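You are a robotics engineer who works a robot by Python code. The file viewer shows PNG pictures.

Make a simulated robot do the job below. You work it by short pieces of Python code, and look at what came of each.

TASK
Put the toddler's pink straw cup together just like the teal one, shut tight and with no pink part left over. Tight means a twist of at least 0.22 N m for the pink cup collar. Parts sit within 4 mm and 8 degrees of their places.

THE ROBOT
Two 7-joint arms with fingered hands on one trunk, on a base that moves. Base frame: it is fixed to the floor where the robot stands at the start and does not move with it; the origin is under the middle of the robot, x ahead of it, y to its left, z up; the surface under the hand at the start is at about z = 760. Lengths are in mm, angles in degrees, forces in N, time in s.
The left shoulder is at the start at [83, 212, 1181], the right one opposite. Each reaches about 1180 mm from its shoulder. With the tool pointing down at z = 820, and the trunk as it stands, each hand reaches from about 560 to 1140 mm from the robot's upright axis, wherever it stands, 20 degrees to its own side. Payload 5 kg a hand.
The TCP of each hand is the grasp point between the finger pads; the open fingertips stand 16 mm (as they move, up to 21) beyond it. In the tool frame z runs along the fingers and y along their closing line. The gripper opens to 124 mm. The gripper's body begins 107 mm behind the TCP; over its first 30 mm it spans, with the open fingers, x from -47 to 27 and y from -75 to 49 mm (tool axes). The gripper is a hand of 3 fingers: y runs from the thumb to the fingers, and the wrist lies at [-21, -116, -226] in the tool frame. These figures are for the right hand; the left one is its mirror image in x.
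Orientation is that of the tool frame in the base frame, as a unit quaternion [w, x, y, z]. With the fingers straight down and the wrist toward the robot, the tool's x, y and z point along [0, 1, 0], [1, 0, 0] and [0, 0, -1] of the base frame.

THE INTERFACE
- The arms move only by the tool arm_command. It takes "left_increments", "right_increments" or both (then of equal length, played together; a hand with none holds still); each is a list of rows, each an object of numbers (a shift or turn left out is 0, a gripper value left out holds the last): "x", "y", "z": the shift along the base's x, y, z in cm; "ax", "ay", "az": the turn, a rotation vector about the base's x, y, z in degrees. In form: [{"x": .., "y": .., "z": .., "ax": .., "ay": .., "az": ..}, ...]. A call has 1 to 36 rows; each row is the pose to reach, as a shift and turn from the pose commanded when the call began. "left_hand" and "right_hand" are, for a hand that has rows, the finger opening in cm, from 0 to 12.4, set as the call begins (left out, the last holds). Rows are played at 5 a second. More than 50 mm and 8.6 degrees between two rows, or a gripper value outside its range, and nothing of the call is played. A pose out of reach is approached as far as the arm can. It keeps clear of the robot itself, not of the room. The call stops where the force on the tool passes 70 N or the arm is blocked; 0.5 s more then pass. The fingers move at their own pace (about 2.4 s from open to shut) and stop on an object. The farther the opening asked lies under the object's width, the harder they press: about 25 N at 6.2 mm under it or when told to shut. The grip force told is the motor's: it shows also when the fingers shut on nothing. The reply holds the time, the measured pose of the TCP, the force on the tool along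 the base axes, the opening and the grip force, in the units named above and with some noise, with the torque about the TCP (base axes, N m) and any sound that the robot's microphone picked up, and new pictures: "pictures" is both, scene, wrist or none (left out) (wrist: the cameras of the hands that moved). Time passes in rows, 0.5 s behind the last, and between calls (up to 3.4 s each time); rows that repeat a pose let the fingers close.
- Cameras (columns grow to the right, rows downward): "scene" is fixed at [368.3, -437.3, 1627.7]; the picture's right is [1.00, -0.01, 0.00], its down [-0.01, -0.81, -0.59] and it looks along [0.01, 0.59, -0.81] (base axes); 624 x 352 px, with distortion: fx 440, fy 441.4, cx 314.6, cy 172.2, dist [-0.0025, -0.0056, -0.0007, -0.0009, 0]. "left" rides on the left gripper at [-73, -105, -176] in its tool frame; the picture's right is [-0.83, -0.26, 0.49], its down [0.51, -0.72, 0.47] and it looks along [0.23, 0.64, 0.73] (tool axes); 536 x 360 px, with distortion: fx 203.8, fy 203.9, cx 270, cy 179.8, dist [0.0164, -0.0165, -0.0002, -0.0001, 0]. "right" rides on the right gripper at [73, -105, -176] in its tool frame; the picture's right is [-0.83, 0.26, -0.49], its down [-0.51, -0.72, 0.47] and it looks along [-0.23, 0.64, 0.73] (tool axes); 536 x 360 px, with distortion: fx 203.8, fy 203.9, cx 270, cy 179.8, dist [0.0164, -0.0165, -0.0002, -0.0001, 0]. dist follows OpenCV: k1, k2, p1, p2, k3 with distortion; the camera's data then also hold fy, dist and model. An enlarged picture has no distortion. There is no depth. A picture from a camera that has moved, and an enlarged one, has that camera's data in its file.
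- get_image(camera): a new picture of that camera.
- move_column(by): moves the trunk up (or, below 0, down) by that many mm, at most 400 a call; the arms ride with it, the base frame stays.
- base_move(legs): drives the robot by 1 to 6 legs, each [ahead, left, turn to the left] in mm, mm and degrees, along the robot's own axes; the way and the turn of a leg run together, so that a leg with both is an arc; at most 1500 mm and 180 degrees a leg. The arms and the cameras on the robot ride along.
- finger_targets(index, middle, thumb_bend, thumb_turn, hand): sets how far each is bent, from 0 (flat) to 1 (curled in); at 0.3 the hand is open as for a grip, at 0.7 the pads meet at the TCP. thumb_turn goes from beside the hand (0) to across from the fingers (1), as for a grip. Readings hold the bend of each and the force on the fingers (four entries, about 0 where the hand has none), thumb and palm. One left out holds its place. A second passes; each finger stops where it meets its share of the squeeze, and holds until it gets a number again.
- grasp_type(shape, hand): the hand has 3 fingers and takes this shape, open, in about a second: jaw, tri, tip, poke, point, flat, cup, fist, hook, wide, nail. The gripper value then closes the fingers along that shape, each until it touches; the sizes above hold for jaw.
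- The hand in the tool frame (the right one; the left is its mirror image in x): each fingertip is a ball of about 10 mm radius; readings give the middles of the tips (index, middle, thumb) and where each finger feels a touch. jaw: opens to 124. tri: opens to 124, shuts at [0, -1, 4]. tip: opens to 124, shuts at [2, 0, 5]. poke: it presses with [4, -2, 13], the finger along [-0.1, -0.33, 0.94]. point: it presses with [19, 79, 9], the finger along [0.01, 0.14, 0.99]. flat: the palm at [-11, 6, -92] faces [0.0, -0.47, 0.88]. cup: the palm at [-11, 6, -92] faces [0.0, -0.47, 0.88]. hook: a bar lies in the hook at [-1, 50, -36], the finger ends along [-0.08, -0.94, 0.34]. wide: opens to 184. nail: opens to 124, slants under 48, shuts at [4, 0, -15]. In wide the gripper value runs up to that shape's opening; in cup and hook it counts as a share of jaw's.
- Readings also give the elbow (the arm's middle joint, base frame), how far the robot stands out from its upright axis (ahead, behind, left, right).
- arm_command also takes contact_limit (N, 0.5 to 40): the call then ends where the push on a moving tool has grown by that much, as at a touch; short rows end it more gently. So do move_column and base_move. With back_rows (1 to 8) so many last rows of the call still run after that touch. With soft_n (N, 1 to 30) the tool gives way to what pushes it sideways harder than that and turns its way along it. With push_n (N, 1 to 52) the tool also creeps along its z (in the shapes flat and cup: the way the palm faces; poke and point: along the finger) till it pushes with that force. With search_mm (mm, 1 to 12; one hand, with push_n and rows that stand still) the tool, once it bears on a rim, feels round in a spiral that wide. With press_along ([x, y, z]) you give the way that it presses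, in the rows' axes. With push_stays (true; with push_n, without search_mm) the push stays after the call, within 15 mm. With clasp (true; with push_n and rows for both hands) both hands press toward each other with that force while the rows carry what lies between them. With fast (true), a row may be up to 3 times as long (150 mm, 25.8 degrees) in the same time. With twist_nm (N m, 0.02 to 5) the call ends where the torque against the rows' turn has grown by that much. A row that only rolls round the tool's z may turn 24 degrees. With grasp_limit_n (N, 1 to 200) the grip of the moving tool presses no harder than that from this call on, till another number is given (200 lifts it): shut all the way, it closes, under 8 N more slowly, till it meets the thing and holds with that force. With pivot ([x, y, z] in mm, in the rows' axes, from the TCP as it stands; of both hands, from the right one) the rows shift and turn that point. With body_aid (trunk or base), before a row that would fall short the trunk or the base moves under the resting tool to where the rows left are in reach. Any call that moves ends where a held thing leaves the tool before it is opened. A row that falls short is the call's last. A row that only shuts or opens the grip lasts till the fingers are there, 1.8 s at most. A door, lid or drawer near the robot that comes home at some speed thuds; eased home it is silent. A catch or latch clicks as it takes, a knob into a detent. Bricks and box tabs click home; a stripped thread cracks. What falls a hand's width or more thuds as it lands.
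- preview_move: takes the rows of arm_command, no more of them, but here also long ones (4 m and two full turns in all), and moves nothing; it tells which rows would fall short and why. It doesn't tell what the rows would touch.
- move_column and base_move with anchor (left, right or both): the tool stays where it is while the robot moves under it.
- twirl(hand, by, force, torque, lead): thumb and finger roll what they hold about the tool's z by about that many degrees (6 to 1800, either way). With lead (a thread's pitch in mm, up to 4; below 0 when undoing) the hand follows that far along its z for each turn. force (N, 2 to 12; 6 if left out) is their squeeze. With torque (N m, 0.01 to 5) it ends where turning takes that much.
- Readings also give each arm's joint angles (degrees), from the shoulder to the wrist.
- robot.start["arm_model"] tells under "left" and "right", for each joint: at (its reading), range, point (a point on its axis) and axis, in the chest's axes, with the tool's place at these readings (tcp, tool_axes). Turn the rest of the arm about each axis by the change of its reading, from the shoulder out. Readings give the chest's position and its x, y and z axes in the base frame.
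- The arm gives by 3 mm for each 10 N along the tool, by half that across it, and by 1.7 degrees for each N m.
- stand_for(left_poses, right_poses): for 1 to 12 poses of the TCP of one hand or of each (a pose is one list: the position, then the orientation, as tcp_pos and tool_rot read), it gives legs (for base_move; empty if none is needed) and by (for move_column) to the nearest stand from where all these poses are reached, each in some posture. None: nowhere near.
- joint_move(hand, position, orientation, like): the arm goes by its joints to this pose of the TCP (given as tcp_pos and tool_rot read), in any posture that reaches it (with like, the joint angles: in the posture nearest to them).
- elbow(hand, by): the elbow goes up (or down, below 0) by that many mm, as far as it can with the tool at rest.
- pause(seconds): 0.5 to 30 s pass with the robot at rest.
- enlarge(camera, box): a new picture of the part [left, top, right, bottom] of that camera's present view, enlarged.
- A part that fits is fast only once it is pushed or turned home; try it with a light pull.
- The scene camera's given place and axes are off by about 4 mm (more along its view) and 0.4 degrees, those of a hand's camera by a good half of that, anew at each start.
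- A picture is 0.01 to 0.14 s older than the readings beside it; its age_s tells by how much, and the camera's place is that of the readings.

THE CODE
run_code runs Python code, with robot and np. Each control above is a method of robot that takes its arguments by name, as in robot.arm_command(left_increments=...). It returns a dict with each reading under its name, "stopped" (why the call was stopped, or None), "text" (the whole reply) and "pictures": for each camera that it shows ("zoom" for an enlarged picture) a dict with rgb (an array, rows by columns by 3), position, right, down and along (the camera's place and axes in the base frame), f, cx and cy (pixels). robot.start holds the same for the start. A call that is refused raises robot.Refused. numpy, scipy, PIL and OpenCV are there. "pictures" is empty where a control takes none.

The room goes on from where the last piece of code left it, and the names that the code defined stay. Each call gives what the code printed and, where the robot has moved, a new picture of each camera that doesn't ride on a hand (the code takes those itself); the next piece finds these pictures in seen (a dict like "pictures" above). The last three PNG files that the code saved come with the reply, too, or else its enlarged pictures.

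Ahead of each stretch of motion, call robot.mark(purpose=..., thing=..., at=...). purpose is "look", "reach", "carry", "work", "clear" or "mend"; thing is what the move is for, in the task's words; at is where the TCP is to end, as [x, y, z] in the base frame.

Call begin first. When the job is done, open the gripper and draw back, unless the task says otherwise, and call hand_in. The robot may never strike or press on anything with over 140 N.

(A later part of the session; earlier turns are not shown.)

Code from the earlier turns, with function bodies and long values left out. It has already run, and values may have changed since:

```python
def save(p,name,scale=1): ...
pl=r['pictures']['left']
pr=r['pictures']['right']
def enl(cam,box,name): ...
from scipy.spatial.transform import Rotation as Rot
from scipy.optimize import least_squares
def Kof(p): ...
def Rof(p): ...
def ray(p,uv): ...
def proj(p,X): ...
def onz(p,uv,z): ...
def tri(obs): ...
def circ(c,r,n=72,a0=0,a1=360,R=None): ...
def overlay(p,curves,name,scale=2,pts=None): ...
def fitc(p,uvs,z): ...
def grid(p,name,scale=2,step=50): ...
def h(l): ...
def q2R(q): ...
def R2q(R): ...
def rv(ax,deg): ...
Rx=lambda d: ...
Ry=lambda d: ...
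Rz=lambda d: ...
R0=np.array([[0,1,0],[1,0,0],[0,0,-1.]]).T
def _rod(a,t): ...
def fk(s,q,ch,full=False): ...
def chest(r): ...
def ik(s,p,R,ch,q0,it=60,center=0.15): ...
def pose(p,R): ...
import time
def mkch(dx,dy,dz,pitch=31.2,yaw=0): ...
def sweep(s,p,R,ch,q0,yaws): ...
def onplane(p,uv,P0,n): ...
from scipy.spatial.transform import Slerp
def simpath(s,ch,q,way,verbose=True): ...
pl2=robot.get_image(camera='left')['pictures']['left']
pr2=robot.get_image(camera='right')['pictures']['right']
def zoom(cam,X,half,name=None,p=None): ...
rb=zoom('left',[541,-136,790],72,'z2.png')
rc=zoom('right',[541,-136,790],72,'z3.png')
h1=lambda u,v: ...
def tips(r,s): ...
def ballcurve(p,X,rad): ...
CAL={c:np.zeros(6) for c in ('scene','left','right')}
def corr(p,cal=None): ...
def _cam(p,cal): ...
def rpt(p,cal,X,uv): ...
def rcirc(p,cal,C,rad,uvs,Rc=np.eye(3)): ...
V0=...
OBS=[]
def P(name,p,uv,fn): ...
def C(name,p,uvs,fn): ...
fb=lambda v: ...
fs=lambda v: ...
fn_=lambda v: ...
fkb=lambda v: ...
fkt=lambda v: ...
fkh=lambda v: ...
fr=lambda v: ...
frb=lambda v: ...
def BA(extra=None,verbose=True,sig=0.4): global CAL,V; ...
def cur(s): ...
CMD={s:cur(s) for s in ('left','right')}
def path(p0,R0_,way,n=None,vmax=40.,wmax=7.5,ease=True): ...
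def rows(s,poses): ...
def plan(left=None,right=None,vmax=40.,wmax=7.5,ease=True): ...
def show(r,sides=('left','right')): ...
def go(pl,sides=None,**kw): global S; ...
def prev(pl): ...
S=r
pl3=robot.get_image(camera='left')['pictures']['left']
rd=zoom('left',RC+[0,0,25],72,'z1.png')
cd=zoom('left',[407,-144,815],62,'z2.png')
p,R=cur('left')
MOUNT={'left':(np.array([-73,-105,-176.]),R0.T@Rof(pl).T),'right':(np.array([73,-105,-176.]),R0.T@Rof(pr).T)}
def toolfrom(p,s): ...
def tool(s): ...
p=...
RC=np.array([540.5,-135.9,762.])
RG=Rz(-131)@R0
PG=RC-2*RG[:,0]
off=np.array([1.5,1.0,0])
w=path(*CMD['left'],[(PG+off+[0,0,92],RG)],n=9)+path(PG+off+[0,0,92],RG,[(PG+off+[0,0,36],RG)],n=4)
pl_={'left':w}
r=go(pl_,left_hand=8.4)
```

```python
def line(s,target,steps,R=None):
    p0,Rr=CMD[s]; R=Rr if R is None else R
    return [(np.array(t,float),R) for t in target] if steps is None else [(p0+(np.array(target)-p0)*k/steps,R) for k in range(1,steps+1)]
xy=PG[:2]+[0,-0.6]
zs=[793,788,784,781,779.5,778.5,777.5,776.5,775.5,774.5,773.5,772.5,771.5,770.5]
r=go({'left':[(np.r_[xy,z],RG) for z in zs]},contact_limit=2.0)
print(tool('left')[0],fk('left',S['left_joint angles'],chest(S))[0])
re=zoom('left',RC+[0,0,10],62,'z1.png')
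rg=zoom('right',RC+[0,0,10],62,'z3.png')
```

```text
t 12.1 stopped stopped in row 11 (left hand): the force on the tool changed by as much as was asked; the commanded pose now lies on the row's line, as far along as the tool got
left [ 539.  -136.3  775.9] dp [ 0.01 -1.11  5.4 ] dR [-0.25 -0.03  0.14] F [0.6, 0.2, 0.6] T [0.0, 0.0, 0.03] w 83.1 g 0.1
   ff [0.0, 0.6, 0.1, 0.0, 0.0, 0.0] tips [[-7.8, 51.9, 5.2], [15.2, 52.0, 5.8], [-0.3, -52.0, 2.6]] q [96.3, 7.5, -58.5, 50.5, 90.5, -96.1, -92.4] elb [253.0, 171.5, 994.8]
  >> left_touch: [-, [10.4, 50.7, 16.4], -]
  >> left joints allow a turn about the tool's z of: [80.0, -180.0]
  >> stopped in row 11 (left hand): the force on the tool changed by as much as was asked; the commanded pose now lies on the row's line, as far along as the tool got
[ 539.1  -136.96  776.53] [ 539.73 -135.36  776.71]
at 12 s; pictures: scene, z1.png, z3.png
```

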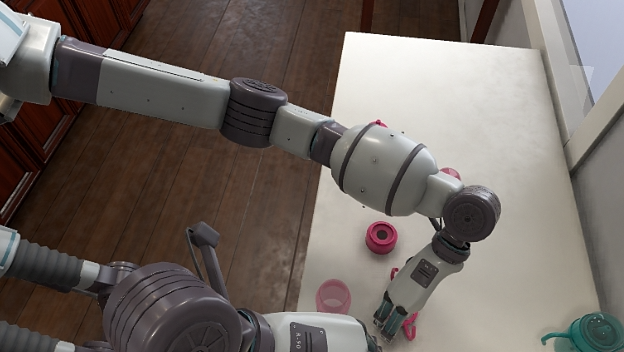

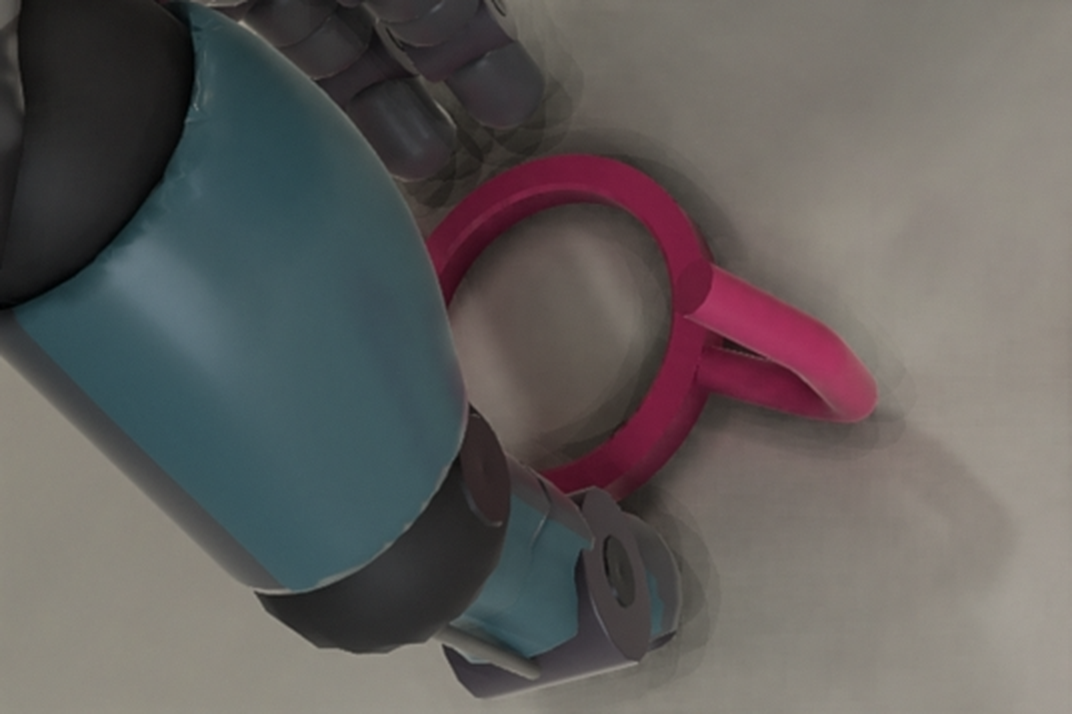

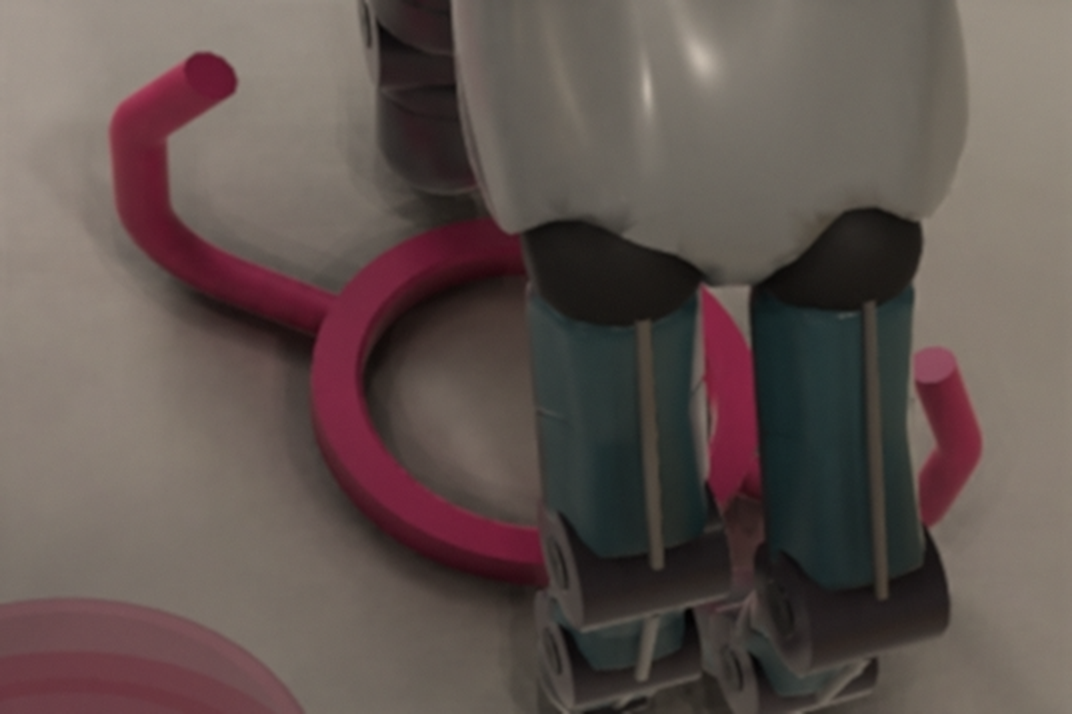

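```python
CMD['left']=(np.r_[xy,776.0],RG)
RG2=RG@Rx(-1.7)
PG2=np.r_[xy,774.2]
r=go({'left':[(PG2,RG2)]})
r=go({'left':[(PG2,RG2)]*3},left_hand=0.0,grasp_limit_n=8)
re=zoom('left',RC+[0,0,10],62,'z1.png')
rg=zoom('right',RC+[0,0,10],62,'z3.png')
```

```text
t 12.5 stopped None
left [ 539.4 -136.8  776.2] dp [ 0.41 -1.61  2.  ] dR [ 0.26 -0.24  0.25] F [-0.6, -0.1, 4.3] T [0.19, -0.1, 0.01] w 83.2 g 0.1
   ff [0.0, 0.0, 0.0, 0.0, 4.2, 0.1] tips [[-7.8, 51.9, 5.2], [15.2, 52.0, 5.8], [0.7, -53.0, 2.9]] q [96.3, 7.1, -58.0, 49.1, 91.3, -96.5, -93.2] elb [252.5, 164.6, 995.3]
  >> left_touch: [-, -, [-5.4, -58.6, 15.1]]
  >> left joints allow a turn about the tool's z of: [80.0, -180.0]
t 14.4 stopped None
left [ 539.1 -137.   776.2] dp [ 0.11 -1.81  2.  ] dR [ 0.33 -0.39  0.14] F [1.1, 0.0, 4.3] T [0.13, -0.1, 0.01] w 59.8 g 5.0
   ff [1.9, 1.1, 0.0, 0.1, 6.7, 0.1] tips [[-8.7, 38.5, 4.8], [15.2, 36.4, 5.1], [0.2, -45.5, 4.1]] q [96.4, 7.1, -58.1, 49.2, 91.1, -96.5, -93.1] elb [252.5, 164.6, 995.3]
  >> left_mean force: [0.63, 0.99, 4.41]
  >> left_touch: [[-8.0, 31.3, 9.4], [12.2, 29.3, 8.9], [-3.4, -42.9, 11.6]]
  >> right_mean force: [-0.18, -0.05, 0.11]
  >> left joints allow a turn about the tool's z of: [80.0, -180.0]
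at 14 s; pictures: scene, z1.png, z3.png
```

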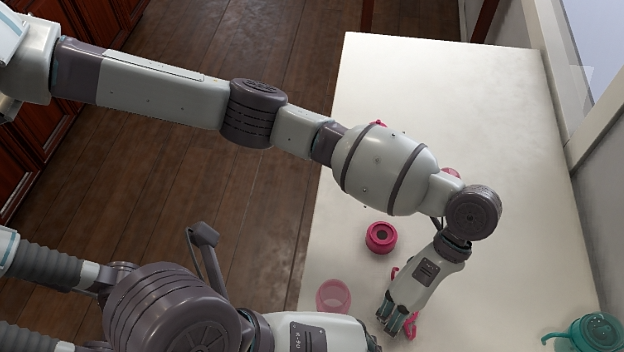

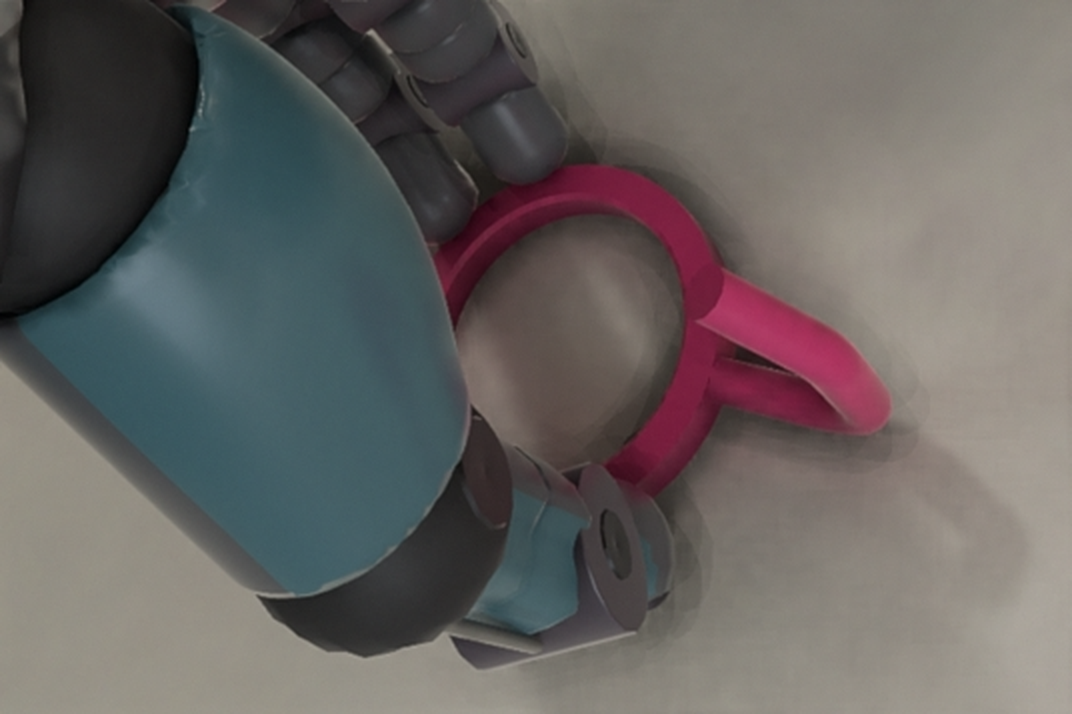

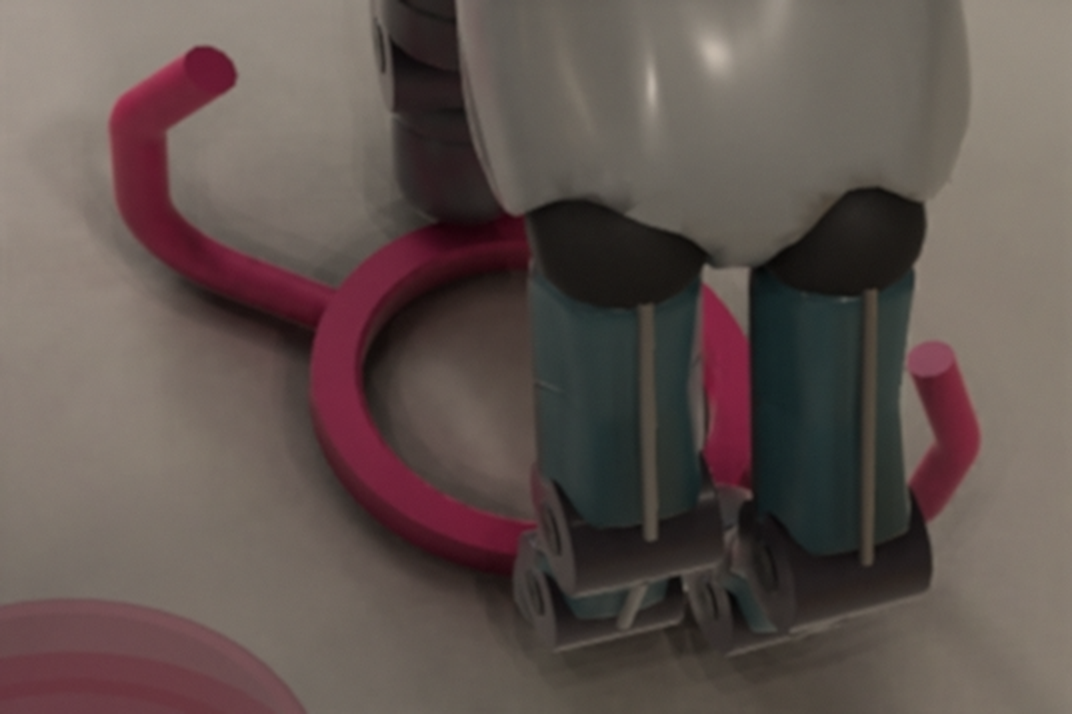

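```python
robot.mark(purpose='carry',thing='pink handle ring',at=[539,-136,792])
r=go({'left':[(PG2+[0,0,z],RG2) for z in (2,5,9,13,17)]})
re2=zoom('left',RC+[0,0,25],62,'z1.png')
rg2=zoom('right',RC+[0,0,25],62,'z3.png')
```

```text
t 16.0 stopped stopped in row 5 (left hand): the held thing left the tool; the commanded pose is now the measured one
left [ 539.9 -136.9  786.8] dp [ 0.91 -1.71 -4.4 ] dR [ 0.2  -0.1   0.03] F [-0.2, 0.4, 0.0] T [-0.03, -0.01, 0.01] w 34.6 g 0.0
   ff [0.0, 0.1, 0.0, 0.0, 0.1, 0.0] tips [[-7.8, 25.0, 5.5], [15.3, 25.9, 4.2], [0.0, -29.5, 4.3]] q [96.6, 7.4, -57.4, 50.1, 91.4, -97.3, -92.3] elb [254.9, 168.0, 997.0]
  >> left joints allow a turn about the tool's z of: [80.0, -180.0]
  >> stopped in row 5 (left hand): the held thing left the tool; the commanded pose is now the measured one
at 17 s; pictures: scene, z1.png, z3.png
```

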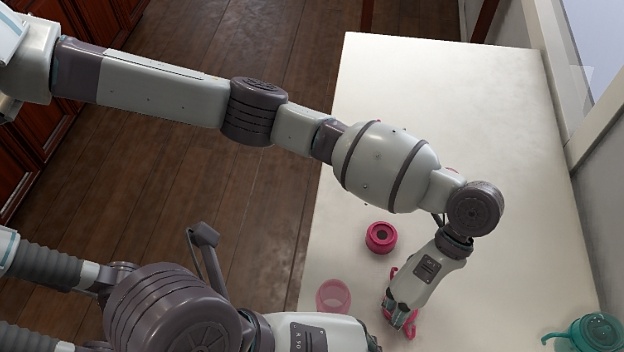

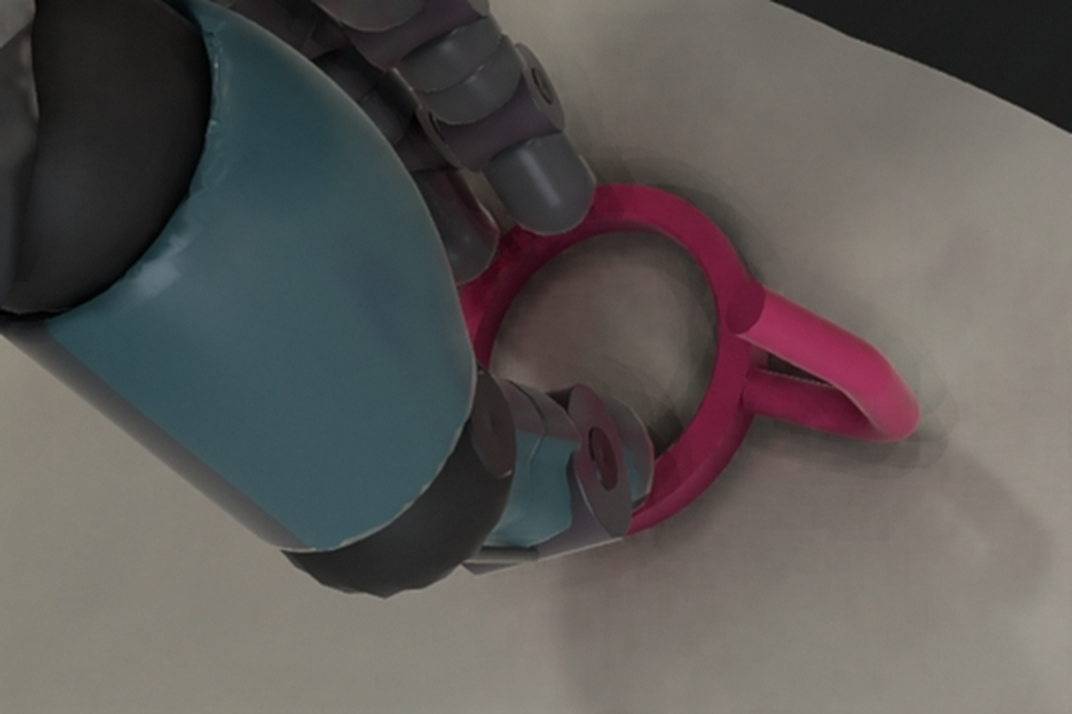

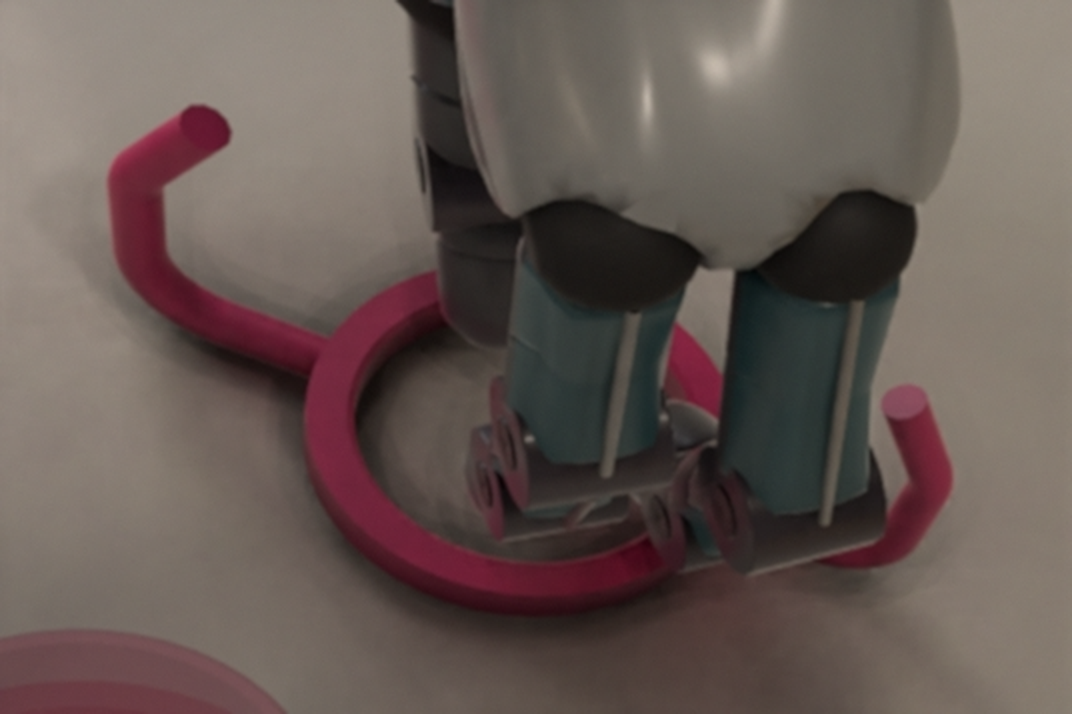

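```python
CMD['left']=cur('left')
CH=chest(S)
TH=66
def Rpick(az): return Rz(az-90)@Rx(TH)@R0
Rp=Rpick(98.9)
Bb=np.array([540.5,-135.9,760])+65*np.array([0.155,-0.988,0])+[0,0,37]
Pp=Bb+8*Rp[:,0]-3*Rp[:,2]
print(Pp)
qR=simpath('right',CH,S['right_joint angles'],[('pre',Pp-60*Rp[:,2]+[0,0,10],Rp),('pick',Pp,Rp),('up',Pp+[0,0,60],Rp)])
ringc=np.array([540.5,-135.9,763.5]); res=[]
def quick(s,q,p2,R2,n=5):
    p,R=fk(s,q,CH); sl=Slerp([0,1],Rot.from_matrix([R,R2])); mm=99;ee=0
    for t in np.linspace(0,1,n+1)[1:]:
        q,e,mg,pts=ik(s,p+(p2-p)*t,sl(t).as_matrix(),CH,q,it=18); mm=min(mm,mg); ee=max(ee,e)
    return q,ee,mm,pts
qL0,e,mg,_=quick('left',np.array(S['left_joint angles']),np.array([480,0,1000.]),Rz(-30)@R0)
t0=time.time()
for H in [np.array([520,-90,980.])]:
  for gam in (-40,-20,0):
    for phi in (70,100,130,160):
      for bet in (0,25):
        Q=Rz(gam)@Ry(phi)@Rx(bet)@Rz(-8.9)
        Rr=Q@Rp; pr_=H+Q@(Pp-ringc)
        zL=Q@[0,0,1.]; yL=Q@Rz(8.9)@[-1,0,0.]; Rl=np.c_[np.cross(yL,zL),yL,zL]
        a=quick('right',qR,pr_,Rr,6); b=quick('left',qL0,H,Rl,4)
        ar=np.degrees(Rot.from_matrix(Rr@Rp.T).magnitude()); al=np.degrees(Rot.from_matrix(Rl@(Rz(-15)@R0).T).magnitude())
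        print(gam,phi,bet,'R e%.0f m%.0f rot%.0f'%(a[1],a[2],ar),a[0].round(0),'wz%.0f'%a[3][5][2],'| L e%.0f m%.0f rot%.0f'%(b[1],b[2],al),b[0].round(0),b[3][5].round(0))
print(time.time()-t0)
```

```text
[ 550.5  -199.61  805.53]
  pre       err 0 minmarg 4 end 4 [  64.   37.  -25.   80.  -78.   54. -168.] elb [  43. -559.  868.] wr [ 478. -484.  912.]
  pick      err 0 minmarg 5 end 6 [  60.   31.  -22.   82.  -86.   53. -166.] elb [  37. -515.  831.] wr [ 469. -430.  878.]
  up        err 0 minmarg 8 end 13 [  63.   34.  -24.   86.  -86.   53. -159.] elb [  48. -539.  855.] wr [ 469. -430.  938.]
-40 70 0 R e0 m35 rot84 [  82.   49.  -45.  109. -101.   63.  -37.] wz1128 | L e0 m24 rot112 [ 47.   2. -14.  88. -13.  48.  34.] [402.  37. 794.]
-40 70 25 R e0 m19 rot95 [  61.   38.  -28.  125. -137.   69.  -10.] wz1084 | L e0 m27 rot119 [ 76.  29. -62.  75.  31.  69.  24.] [483.  90. 804.]
-40 100 0 R e0 m37 rot108 [ 80.  48. -45.  99. -74.  63. -38.] wz1074 | L e0 m24 rot83 [ 51.  22. -28. 107. -11.   7.  44.] [348.  82. 905.]
-40 100 25 R e0 m25 rot120 [  70.   47.  -37.  119. -109.   61.    6.] wz1097 | L e0 m29 rot91 [ 92.  44. -84.  94.  53.  42.  21.] [431. 134. 900.]
-40 130 0 R e0 m37 rot135 [ 76.  45. -45.  91. -51.  64. -35.] wz995 | L e0 m27 rot56 [ 74.  40. -50. 115.  19. -27.  39.] [ 344.   85. 1036.]
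-40 130 25 R e0 m33 rot146 [ 75.  50. -42. 111. -80.  54.   9.] wz1078 | L e0 m32 rot65 [ 74.  40. -45. 102. 102. -22. -27.] [ 422.  142. 1017.]
-40 160 0 R e0 m38 rot162 [ 70.  43. -45.  88. -30.  63. -30.] wz912 | L e0 m33 rot32 [ 96.  39. -61. 110.  50. -56.  28.] [ 391.   46. 1152.]
-40 160 25 R e0 m40 rot172 [ 74.  50. -45. 104. -52.  52.  10.] wz1033 | L e0 m36 rot43 [ 89.  38. -52.  99.  82. -49.  10.] [ 459.  111. 1124.]
-20 70 0 R e0 m32 rot75 [ 91.  45. -51.  92. -80.  70. -68.] wz1128 | L e0 m8 rot110 [ 42. -15.  -3.  92. -27.  46.  24.] [365. -11. 794.]
-20 70 25 R e0 m32 rot84 [  73.   49.  -40.  112. -105.   54.  -36.] wz1084 | L e0 m24 rot113 [ 53.  13. -24.  86.  -4.  51.  28.] [424.  67. 804.]
-20 100 0 R e0 m35 rot103 [ 93.  41. -55.  78. -60.  80. -61.] wz1074 | L e0 m20 rot80 [ 46.  15. -29. 112. -73. -15.  88.] [300.  13. 905.]
-20 100 25 R e0 m38 rot111 [ 81.  49. -45. 103. -81.  63. -27.] wz1097 | L e0 m25 rot84 [ 53.  25. -30. 105.   0.  10.  41.] [359.  90. 900.]
-20 130 0 R e0 m27 rot132 [ 92.  38. -60.  68. -40.  88. -51.] wz995 | L e0 m22 rot50 [ 76.  36. -56. 120. -10. -53.  63.] [ 295.   15. 1036.]
-20 130 25 R e0 m43 rot139 [ 86.  47. -50.  93. -59.  71. -17.] wz1078 | L e0 m28 rot57 [ 69.  38. -44. 114.  20. -24.  49.] [ 349.   94. 1017.]
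-20 160 0 R e0 m23 rot161 [ 87.  37. -62.  66. -21.  90. -36.] wz912 | L e0 m30 rot21 [ 99.  36. -66. 114.  32. -71.  55.] [ 353.   -6. 1152.]
-20 160 25 R e0 m36 rot167 [ 88.  45. -55.  84. -39.  77.  -6.] wz1033 | L e0 m34 rot33 [ 88.  40. -54. 110.  51. -50.  47.] [ 394.   78. 1124.]
0 70 0 R e0 m29 rot70 [100.  36. -59.  72. -68.  83. -93.] wz1128 | L e0 m19 rot111 [  65.   21.  -60.   91. -113.  -71.  119.] [348. -69. 794.]
0 70 25 R e0 m30 rot76 [ 83.  46. -45.  95. -79.  63. -69.] wz1084 | L e0 m14 rot109 [ 43.  -9.  -5.  92. -32.  46.  29.] [376.  25. 804.]
0 100 0 R e0 m16 rot100 [106.  29. -72.  53. -50.  99. -84.] wz1074 | L e0 m19 rot81 [ 67.  26. -61. 111. -69. -64.  88.] [278. -69. 905.]
0 100 25 R e0 m36 rot104 [ 92.  43. -54.  84. -65.  78. -53.] wz1097 | L e0 m21 rot81 [ 42.   7. -20. 111. -60.  -2.  76.] [307.  25. 900.]
0 130 0 R e0 m1 rot130 [108.  22. -87.  35. -27. 114. -71.] wz995 | L e0 m22 rot52 [ 84.  30. -67. 119. -22. -81.  73.] [ 273.  -69. 1036.]
0 130 25 R e0 m24 rot133 [100.  39. -66.  71. -47.  91. -38.] wz1078 | L e0 m23 rot54 [ 68.  34. -49. 120. -13. -48.  74.] [ 296.   25. 1017.]
0 160 0 R e58 m0 rot160 [ 106.   19. -100.   30.   -0.  115.  -50.] wz912 | L e0 m26 rot25 [105.  31. -74. 114.  24. -89.  75.] [ 334.  -69. 1152.]
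0 160 25 R e0 m14 rot162 [105.  35. -78.  59. -27. 101. -23.] wz1033 | L e0 m28 rot33 [ 89.  37. -58. 116.  27. -66.  75.] [ 344.   25. 1124.]
3.834329605102539
at 17 s; pictures: none, as the robot has not moved
```

```python
pr['cam']='right'
print('card foot',onz(corr(pr),(291,289),760),onz(corr(pl2),(502,14),760),onz(corr(pl3),(239,55),760),'top',tri([(corr(pl3),(81.5,85.5)),(corr(pr2),(356,113))]))
HO=np.array([520,-90,985.])
Q=Rz(-30)@Ry(130)@Rx(10)@Rz(-8.9)
zL=Q@[0,0,1.]; yL=Q@Rz(8.9)@[-1,0,0.]; RL=np.c_[np.cross(yL,zL),yL,zL]
print(RL)
pL,RLc=CMD['left']
CMD['right']=(np.array([376.3,-309.8,1055.5]),cur('right')[1])
PRE=Pp-55*Rp[:,2]+[0,0,8]
pl_=plan(left=[(pL+[0,0,75],RLc),(np.array([490,-60,985.]),Rz(-75)@Ry(-15)@R0),(HO-125*zL,RL)],right=[(np.array([480,-320,980.]),Rz(4)@Rx(33)@R0),(PRE,Rp)])
print(len(pl_['left']),HO-125*zL,PRE); prev(pl_)
def handpts(s,p,R):
    m=1 if s=='right' else -1
    L=[([0,0,0],55),([-3*m,20,-60],60),([-10*m,-20,-120],55),([-15*m,-70,-175],45),([-21*m,-116,-226],62),([73*m,-105,-176],30)]
    return [(p+R@np.array(a,float),r) for a,r in L]
def clearance(a,b): return min(np.linalg.norm(x-y)-r1-r2 for x,r1 in handpts('left',*a) for y,r2 in handpts('right',*b))
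print([int(clearance(a,b)) for a,b in zip(pl_['left'],pl_['right'])])
```

```text
card foot [ 689.8  -460.64  760.  ] [ 690.91 -462.71  760.  ] [ 619.48 -888.16  760.  ] top (array([ 832.3, -482.7, 1024.4]), array([0.6, 0.6]))
[[ 0.61  0.56  0.57]
 [ 0.79 -0.32 -0.53]
 [-0.11  0.77 -0.63]]
17 [ 449.19  -24.05 1064.13] [ 558.27 -249.25  835.9 ]
every row is in reach
left fingertips at the last pose, as now bent (base frame): [[452.0, -36.0, 1069.0], [466.0, -18.0, 1069.0], [441.0, -20.0, 1049.0]]
right fingertips at the last pose, as now bent (base frame): [[628.0, -231.0, 843.0], [630.0, -239.0, 819.0], [488.0, -258.0, 835.0]]
[170, 140, 115, 101, 96, 99, 109, 125, 142, 150, 158, 167, 178, 191, 207, 221, 228]
at 17 s; pictures: scene
```

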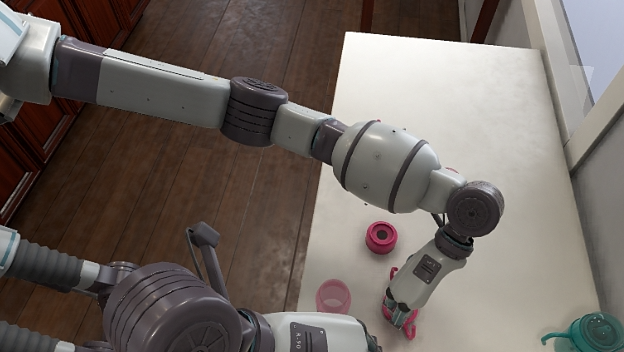

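```python
robot.mark(purpose='mend',thing='pink handle ring',at=[558,-249,836])
r=go(pl_,left_hand=9.0,right_hand=4.5)
g1=zoom('scene',RC+[5,-30,25],85,'z1.png')
g2=zoom('right',RC+[5,-20,25],75,'z2.png')
pl4=robot.get_image(camera='left')['pictures']['left']; save(pl4,'l.png',2)
```

```text
t 20.8 stopped None
left [ 446.6  -24.8 1065.8] dp [-2.59 -0.75  1.67] dR [ 0.04  0.   -0.08] F [0.4, -1.0, 0.3] T [0.03, -0.03, 0.0] w 92.2 g 0.0
   ff [0.0, 0.0, 0.0, 0.0, 0.1, 0.1] tips [[-9.1, 53.2, 5.2], [15.0, 54.2, 6.3], [-0.1, -56.9, 4.3]] q [59.6, 35.7, -22.0, 129.1, 38.0, -44.7, 22.2] elb [32.1, 406.2, 847.3]
right [ 557.9 -252.2  836.9] dp [-0.37 -2.95  1.  ] dR [-0.08 -0.05  0.26] F [-0.4, -0.2, -0.2] T [-0.02, -0.03, -0.05] w 44.0 g 0.1
   ff [0.0, 0.0, 0.1, 0.0, 0.0, 0.1] tips [[7.5, 31.7, 4.1], [-15.2, 32.0, 5.6], [-0.6, -32.7, 4.0]] q [63.6, 36.4, -24.7, 80.1, -78.1, 53.7, -168.0] elb [42.8, -555.2, 865.1]
  >> left joints allow a turn about the tool's z of: [290.0, -110.0]
  >> right joints allow a turn about the tool's z of: [150.0, 0.0]
at 21 s; pictures: scene, z1.png, z2.png, l.png
```

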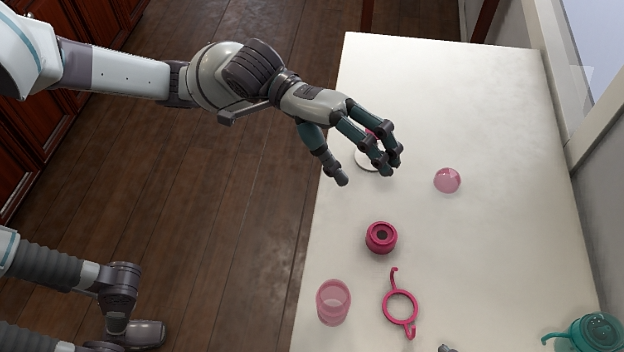

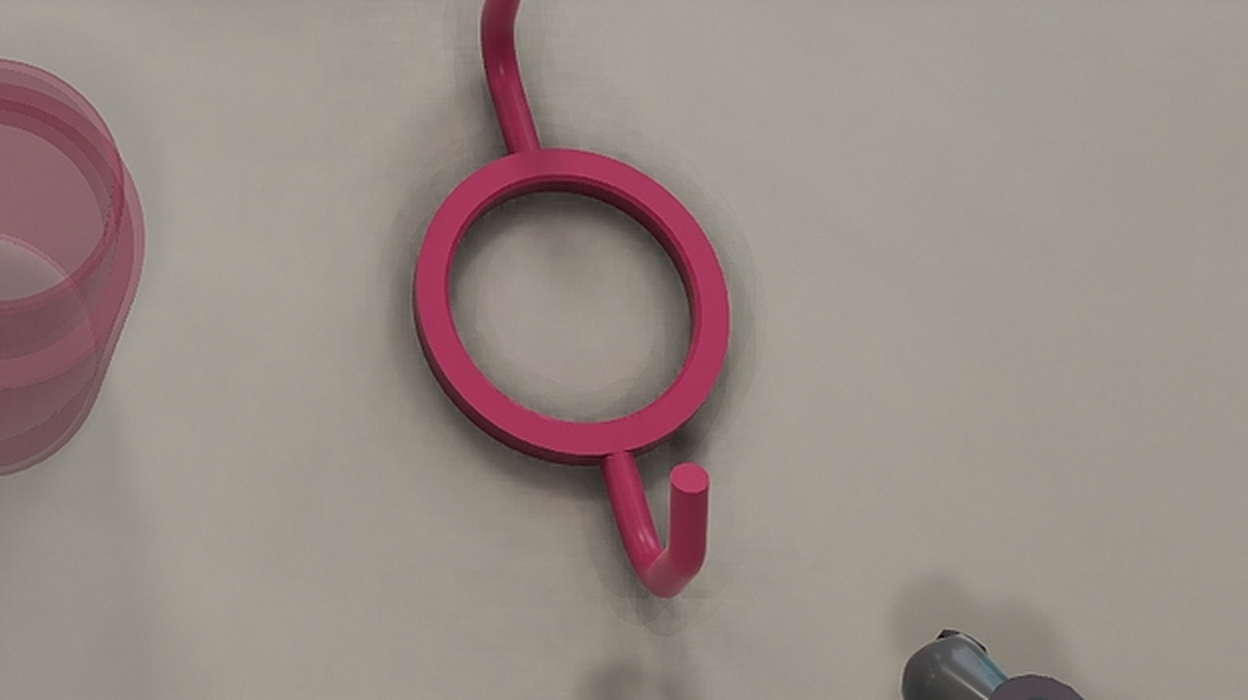

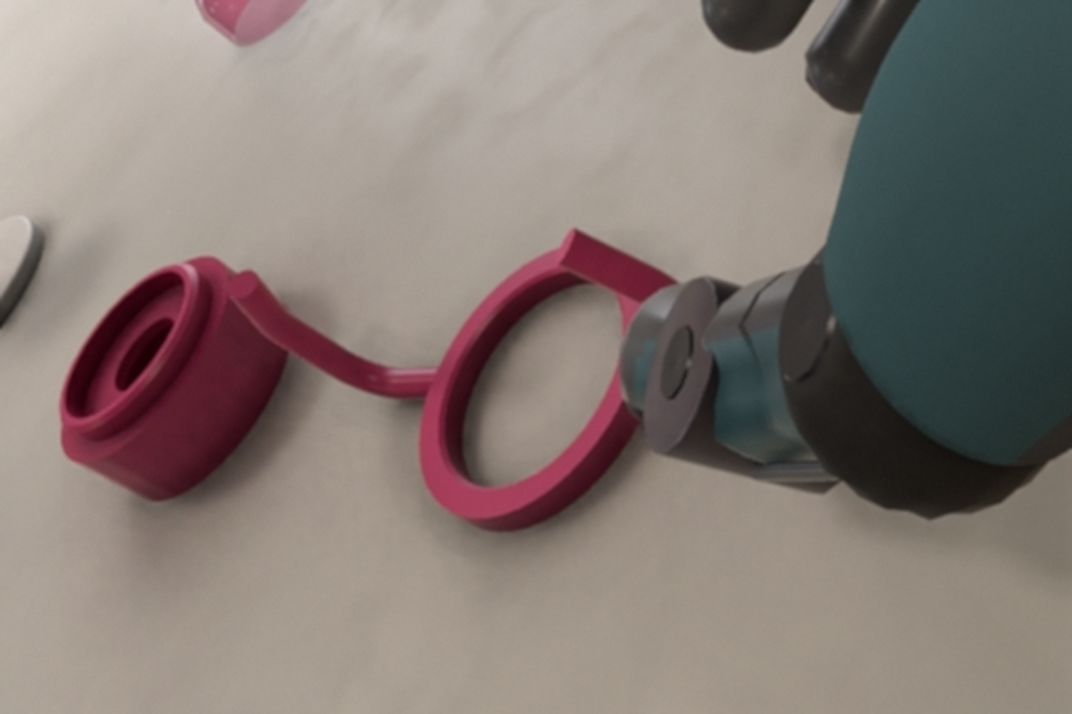

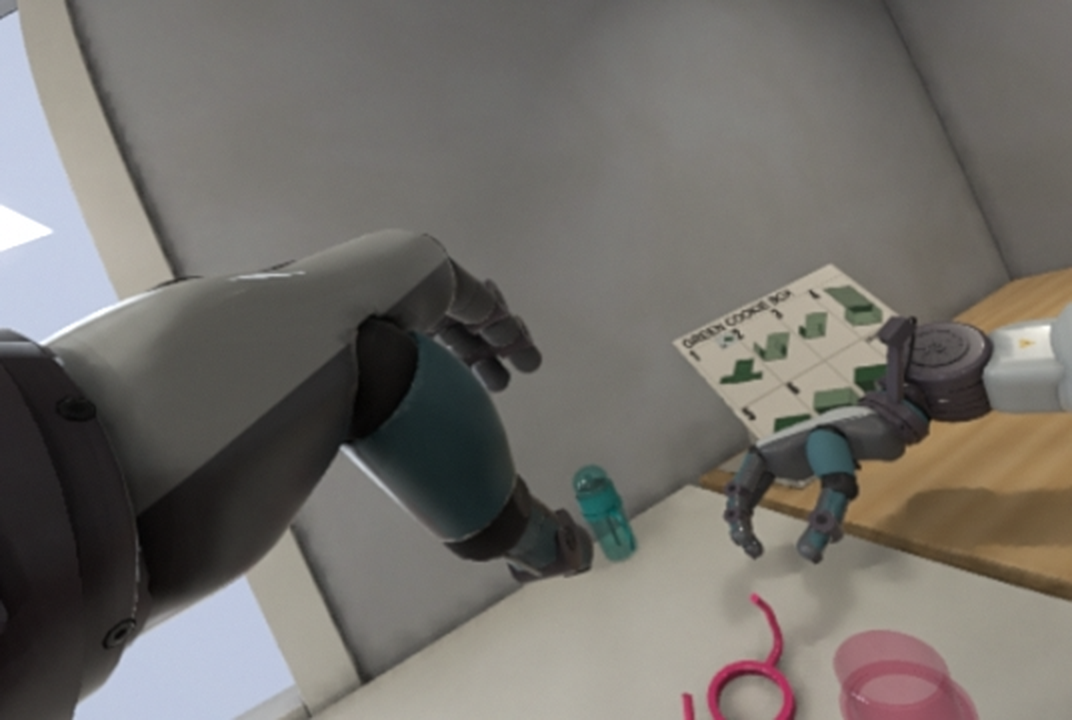

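```python
NU={}
def _cam(p,cal):
    if '_R' not in p: p['_R']=Rof(p)
    c=cal[p['cam']]; R=p['_R']; k=(p['cam'],)+tuple(np.round(p['position'],1))
    d=cal.get(k)
    if p['cam']!='scene' and k not in NU: NU[k]=np.zeros(3)
    return p['position']+R.T@c[:3]+(d if d is not None else 0), Rot.from_rotvec(np.radians(c[3:])).as_matrix()@R
def BA(verbose=True,sig=0.4):
    global CAL,V,CALN
    for n,f in OBS: f(V0,CAL)
    keys=list(V0); cams=['scene','left','right']; nk=list(NU); a=len(keys); b=a+18
    def unpack(x):
        cal={c:x[a+6*i:a+6*i+6] for i,c in enumerate(cams)}; cal.update({k:x[b+3*i:b+3*i+3] for i,k in enumerate(nk)})
        return dict(zip(keys,x[:a])),cal
    def res(x):
        v,cal=unpack(x); o=[np.atleast_1d(f(v,cal))/sig for n,f in OBS]
        for c in cams:
            s=(np.r_[3,3,5,.3,.3,.3] if c=='scene' else np.r_[1.7,1.7,2.5,.2,.2,.2]); o.append(cal[c]/s)
        o.append(x[b:]/0.7); o.append([(v['zt']-760)/.3]); o.append([(v[k]-V0[k])/50 for k in keys])
        return np.concatenate(o)
    s=least_squares(res,np.r_[[V.get(k,V0[k]) for k in keys],np.concatenate([CAL[c] for c in cams]),np.zeros(3*len(nk))],loss='soft_l1',f_scale=2.)
    V,CALN=unpack(s.x); CAL={c:CALN[c] for c in cams}; sd=np.sqrt(np.diag(np.linalg.inv(s.jac.T@s.jac)))
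    if verbose:
        print(' '.join('%s=%.1f(%.1f)'%(k,V[k],sd[i]) for i,k in enumerate(keys))); print(CAL)
        print('big:',' '.join('%s:%.1f'%(n,np.abs(f(V,CALN)).max()) for n,f in OBS if np.abs(f(V,CALN)).max()>0.7))
g3=zoom('left',RC+[5,-45,35],60,'z1.png')
g4=zoom('right',[406,-144,815],62,'z2.png')
g5=zoom('right',[517,13,780],42,'z3.png')
```

```text
at 21 s; pictures: z1.png, z2.png, z3.png
```

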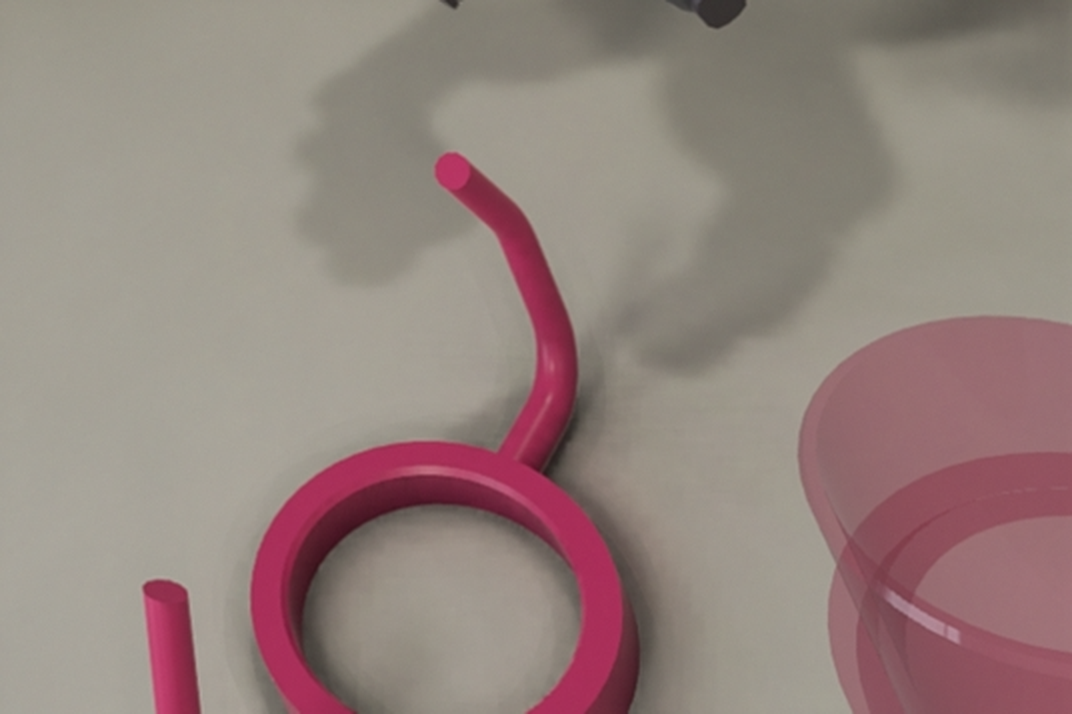

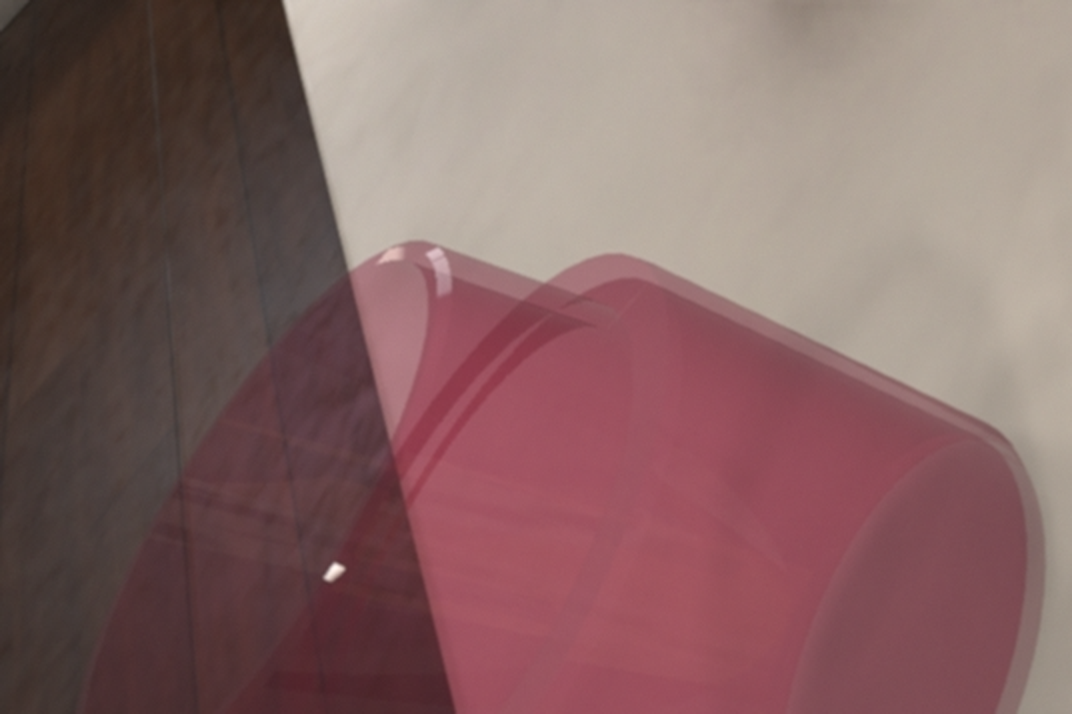

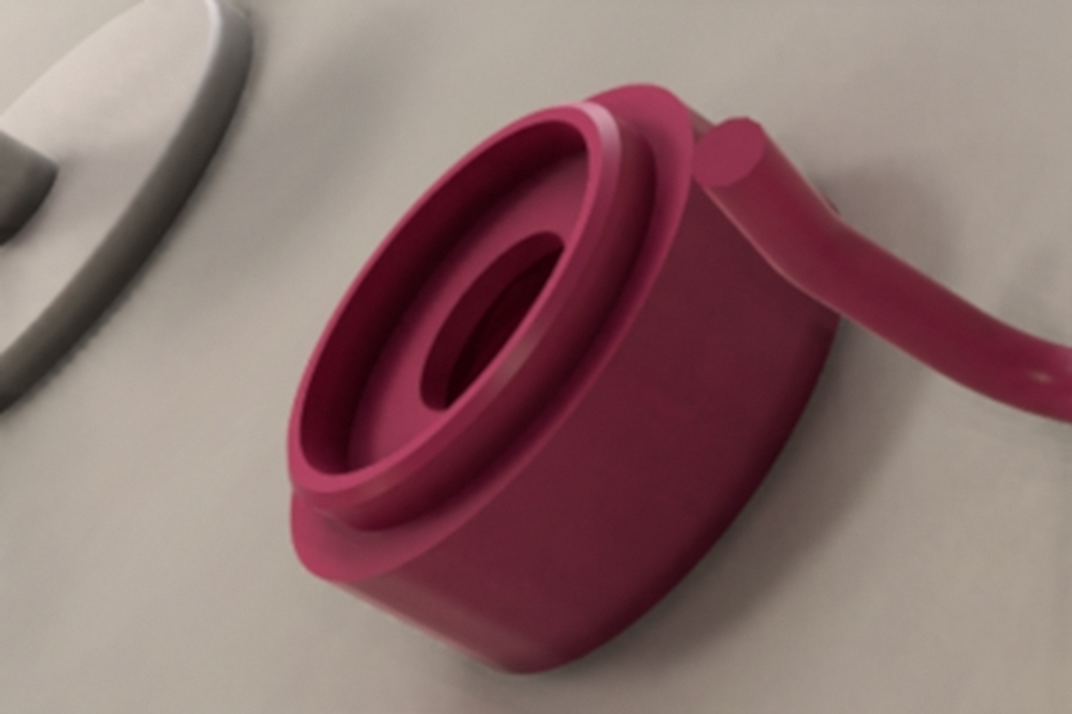

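```python
V0.update(r2x=540.,r2y=-136.,a2x=532.,a2y=-81.,b2x=549.,b2y=-191.)
fr2=lambda v:((v['r2x'],v['r2y'],v['zt']+v['rh']),v['ro']); fr2b=lambda v:((v['r2x'],v['r2y'],v['zt']),v['ro'])
fa2=lambda v:(v['a2x'],v['a2y'],v['az']); fb2=lambda v:(v['b2x'],v['b2y'],v['az'])
C('r2',g1,h([(415,295),(460,187),(560,148),(680,195),(730,312),(585,454)]),fr2); P('b2',g1,h1(690,478),fb2)
C('r2',g3,h([(251,600),(300,490),(425,441),(570,500),(623,615)]),fr2); P('b2',g3,h1(453,171),fb2); P('a2',g3,h1(165,592),fa2)
C('r2',g2,h([(420,440),(470,316),(530,263),(485,522)]),fr2); C('r2b',g2,h([(505,531),(590,485)]),fr2b); P('b2',g2,h1(568,247),fb2); P('a2',g5,h1(730,153),fa2)
C('kt',g5,h([(291,520),(340,581),(640,84),(692,130),(550,440)]),fkt); C('kb',g5,h([(525,673),(660,605),(780,450)]),fkb); C('kh',g5,h([(420,385),(545,231),(465,290)]),fkh)
C('cupn',g4,h([(415,240),(270,345),(150,540),(88,690)]),fn_); C('cups',g4,h([(615,253),(545,282),(425,420)]),fs); C('cupb',g4,h([(1045,560),(1015,450),(1020,700)]),fb)
C('cupn',g3,h([(798,450),(850,358),(985,316)]),fn_); C('cups',g3,h([(828,620),(880,503),(1030,452)]),fs)
BA()
RC=np.array([V['r2x'],V['r2y'],760]); dA=np.array([V['a2x']-V['b2x'],V['a2y']-V['b2y'],0]); dA/=np.linalg.norm(dA); nH=np.array([-dA[1],dA[0],0]); azH=np.degrees(np.arctan2(dA[1],dA[0])); print(azH)
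H=onplane(corr(rc),h([(705,495),(770,520),(810,529),(840,522),(879,470),(857,404)]),(V['rx'],V['ry'],760),nH); print(np.c_[(H-(V['rx'],V['ry'],760))@dA,H[:,2]-760].T)
print('bend',tri([(corr(g3),h1(515,222)),(corr(rc),h1(879,470)),(corr(rb),h1(749,135))]))
print(tool('right')[0],fk('right',S['right_joint angles'],chest(S))[0],S['right_tcp_pos'],CMD['right'][0])
```

```text
cx=406.1(0.7) cy=-144.5(0.6) zt=760.2(0.3) hb=75.3(0.4) hn=102.4(0.4) rb=28.1(0.1) rs=33.0(0.1) rn=26.9(0.1) rni=25.0(50.0) kx=516.6(0.8) ky=12.5(0.6) kh=26.0(0.3) kr=33.0(0.1) khr=12.0(0.1) rx=541.4(0.8) ry=-136.4(0.6) rh=6.9(0.3) ro=35.1(0.1) ax=532.7(0.8) ay=-81.0(0.6) az=817.2(0.4) bx=550.5(0.8) by=-192.1(0.7) sx=517.6(0.9) sy=241.9(0.9) sz=894.7(0.8) tx=850.9(1.3) ty=-220.1(0.9) tz=896.0(1.0) r2x=541.0(0.8) r2y=-135.2(0.6) a2x=531.6(0.8) a2y=-79.9(0.7) b2x=550.7(0.9) b2y=-191.1(0.7)
{'scene': array([ 2.12,  2.8 ,  4.09, -0.05,  0.33,  0.38]), 'left': array([ 1.83,  1.49, -1.9 ,  0.3 ,  0.02,  0.1 ]), 'right': array([ 0.63,  0.14, -1.26,  0.01, -0.35, -0.27])}
big: cupb:0.7 cupb:0.9 kb:0.7 ring:0.9 cupb:0.9 r2:1.0 kb:0.7 cupn:0.8
99.71778113850553
[[-35.36 -49.48 -57.78 -62.83 -65.54 -56.27]
 [  3.08   2.69   4.97  12.07  36.97  56.9 ]]
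bend (array([ 552.3, -201. ,  797.9]), array([0.5, 0.4, 0.3]))
[ 559.01 -251.81  838.15] [ 558.04 -251.26  836.19] [557.9, -252.2, 836.9] [ 558.27 -249.25  835.9 ]
at 21 s; pictures: none, as the robot has not moved
```

```python
Rp=Rpick(azH)
Bb=RC-65.4*dA+[0,0,37.3]
Pp=Bb+8*Rp[:,0]-3*Rp[:,2]
print(Pp)
robot.mark(purpose='reach',thing='pink handle ring',at=[float(x) for x in Pp.round()])
pl_=plan(right=[(Pp+[0,1.5,-0.8],Rp)],vmax=14)
r=go(pl_,right_hand=3.0)
def est(s):
    a=tool(s)[0]; b=fk(s,S[s+'_joint angles'],chest(S))[0]; c=np.array(S[s+'_tcp_pos']); return (a+b+c)/3
e=est('right'); print(e,(Bb-e)@cur('right')[1])
g1=zoom('scene',Bb+[0,0,5],40,'z1.png')
g3=zoom('left',Bb+[0,0,5],40,'z2.png')
g2=zoom('right',Bb+[0,0,5],40,'z3.png')
```

```text
[ 551.92 -199.17  805.83]
t 22.4 stopped None
right [ 553.6 -197.2  805.5] dp [1.68 0.47 0.47] dR [-0.21 -0.11 -0.2 ] F [0.2, -0.2, -0.2] T [0.0, 0.0, 0.0] w 28.9 g 0.0
   ff [0.1, 0.0, 0.0, 0.0, 0.1, 0.0] tips [[8.1, 24.8, 5.1], [-14.9, 24.8, 4.8], [-0.1, -25.6, 2.7]] q [62.5, 33.2, -27.4, 81.0, -81.2, 50.1, -167.3] elb [42.4, -531.0, 845.1]
  >> right joints allow a turn about the tool's z of: [160.0, 0.0]
[ 552.96 -197.14  805.55] [-8.48 -1.38  1.25]
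at 22 s; pictures: scene, z1.png, z2.png, z3.png
```

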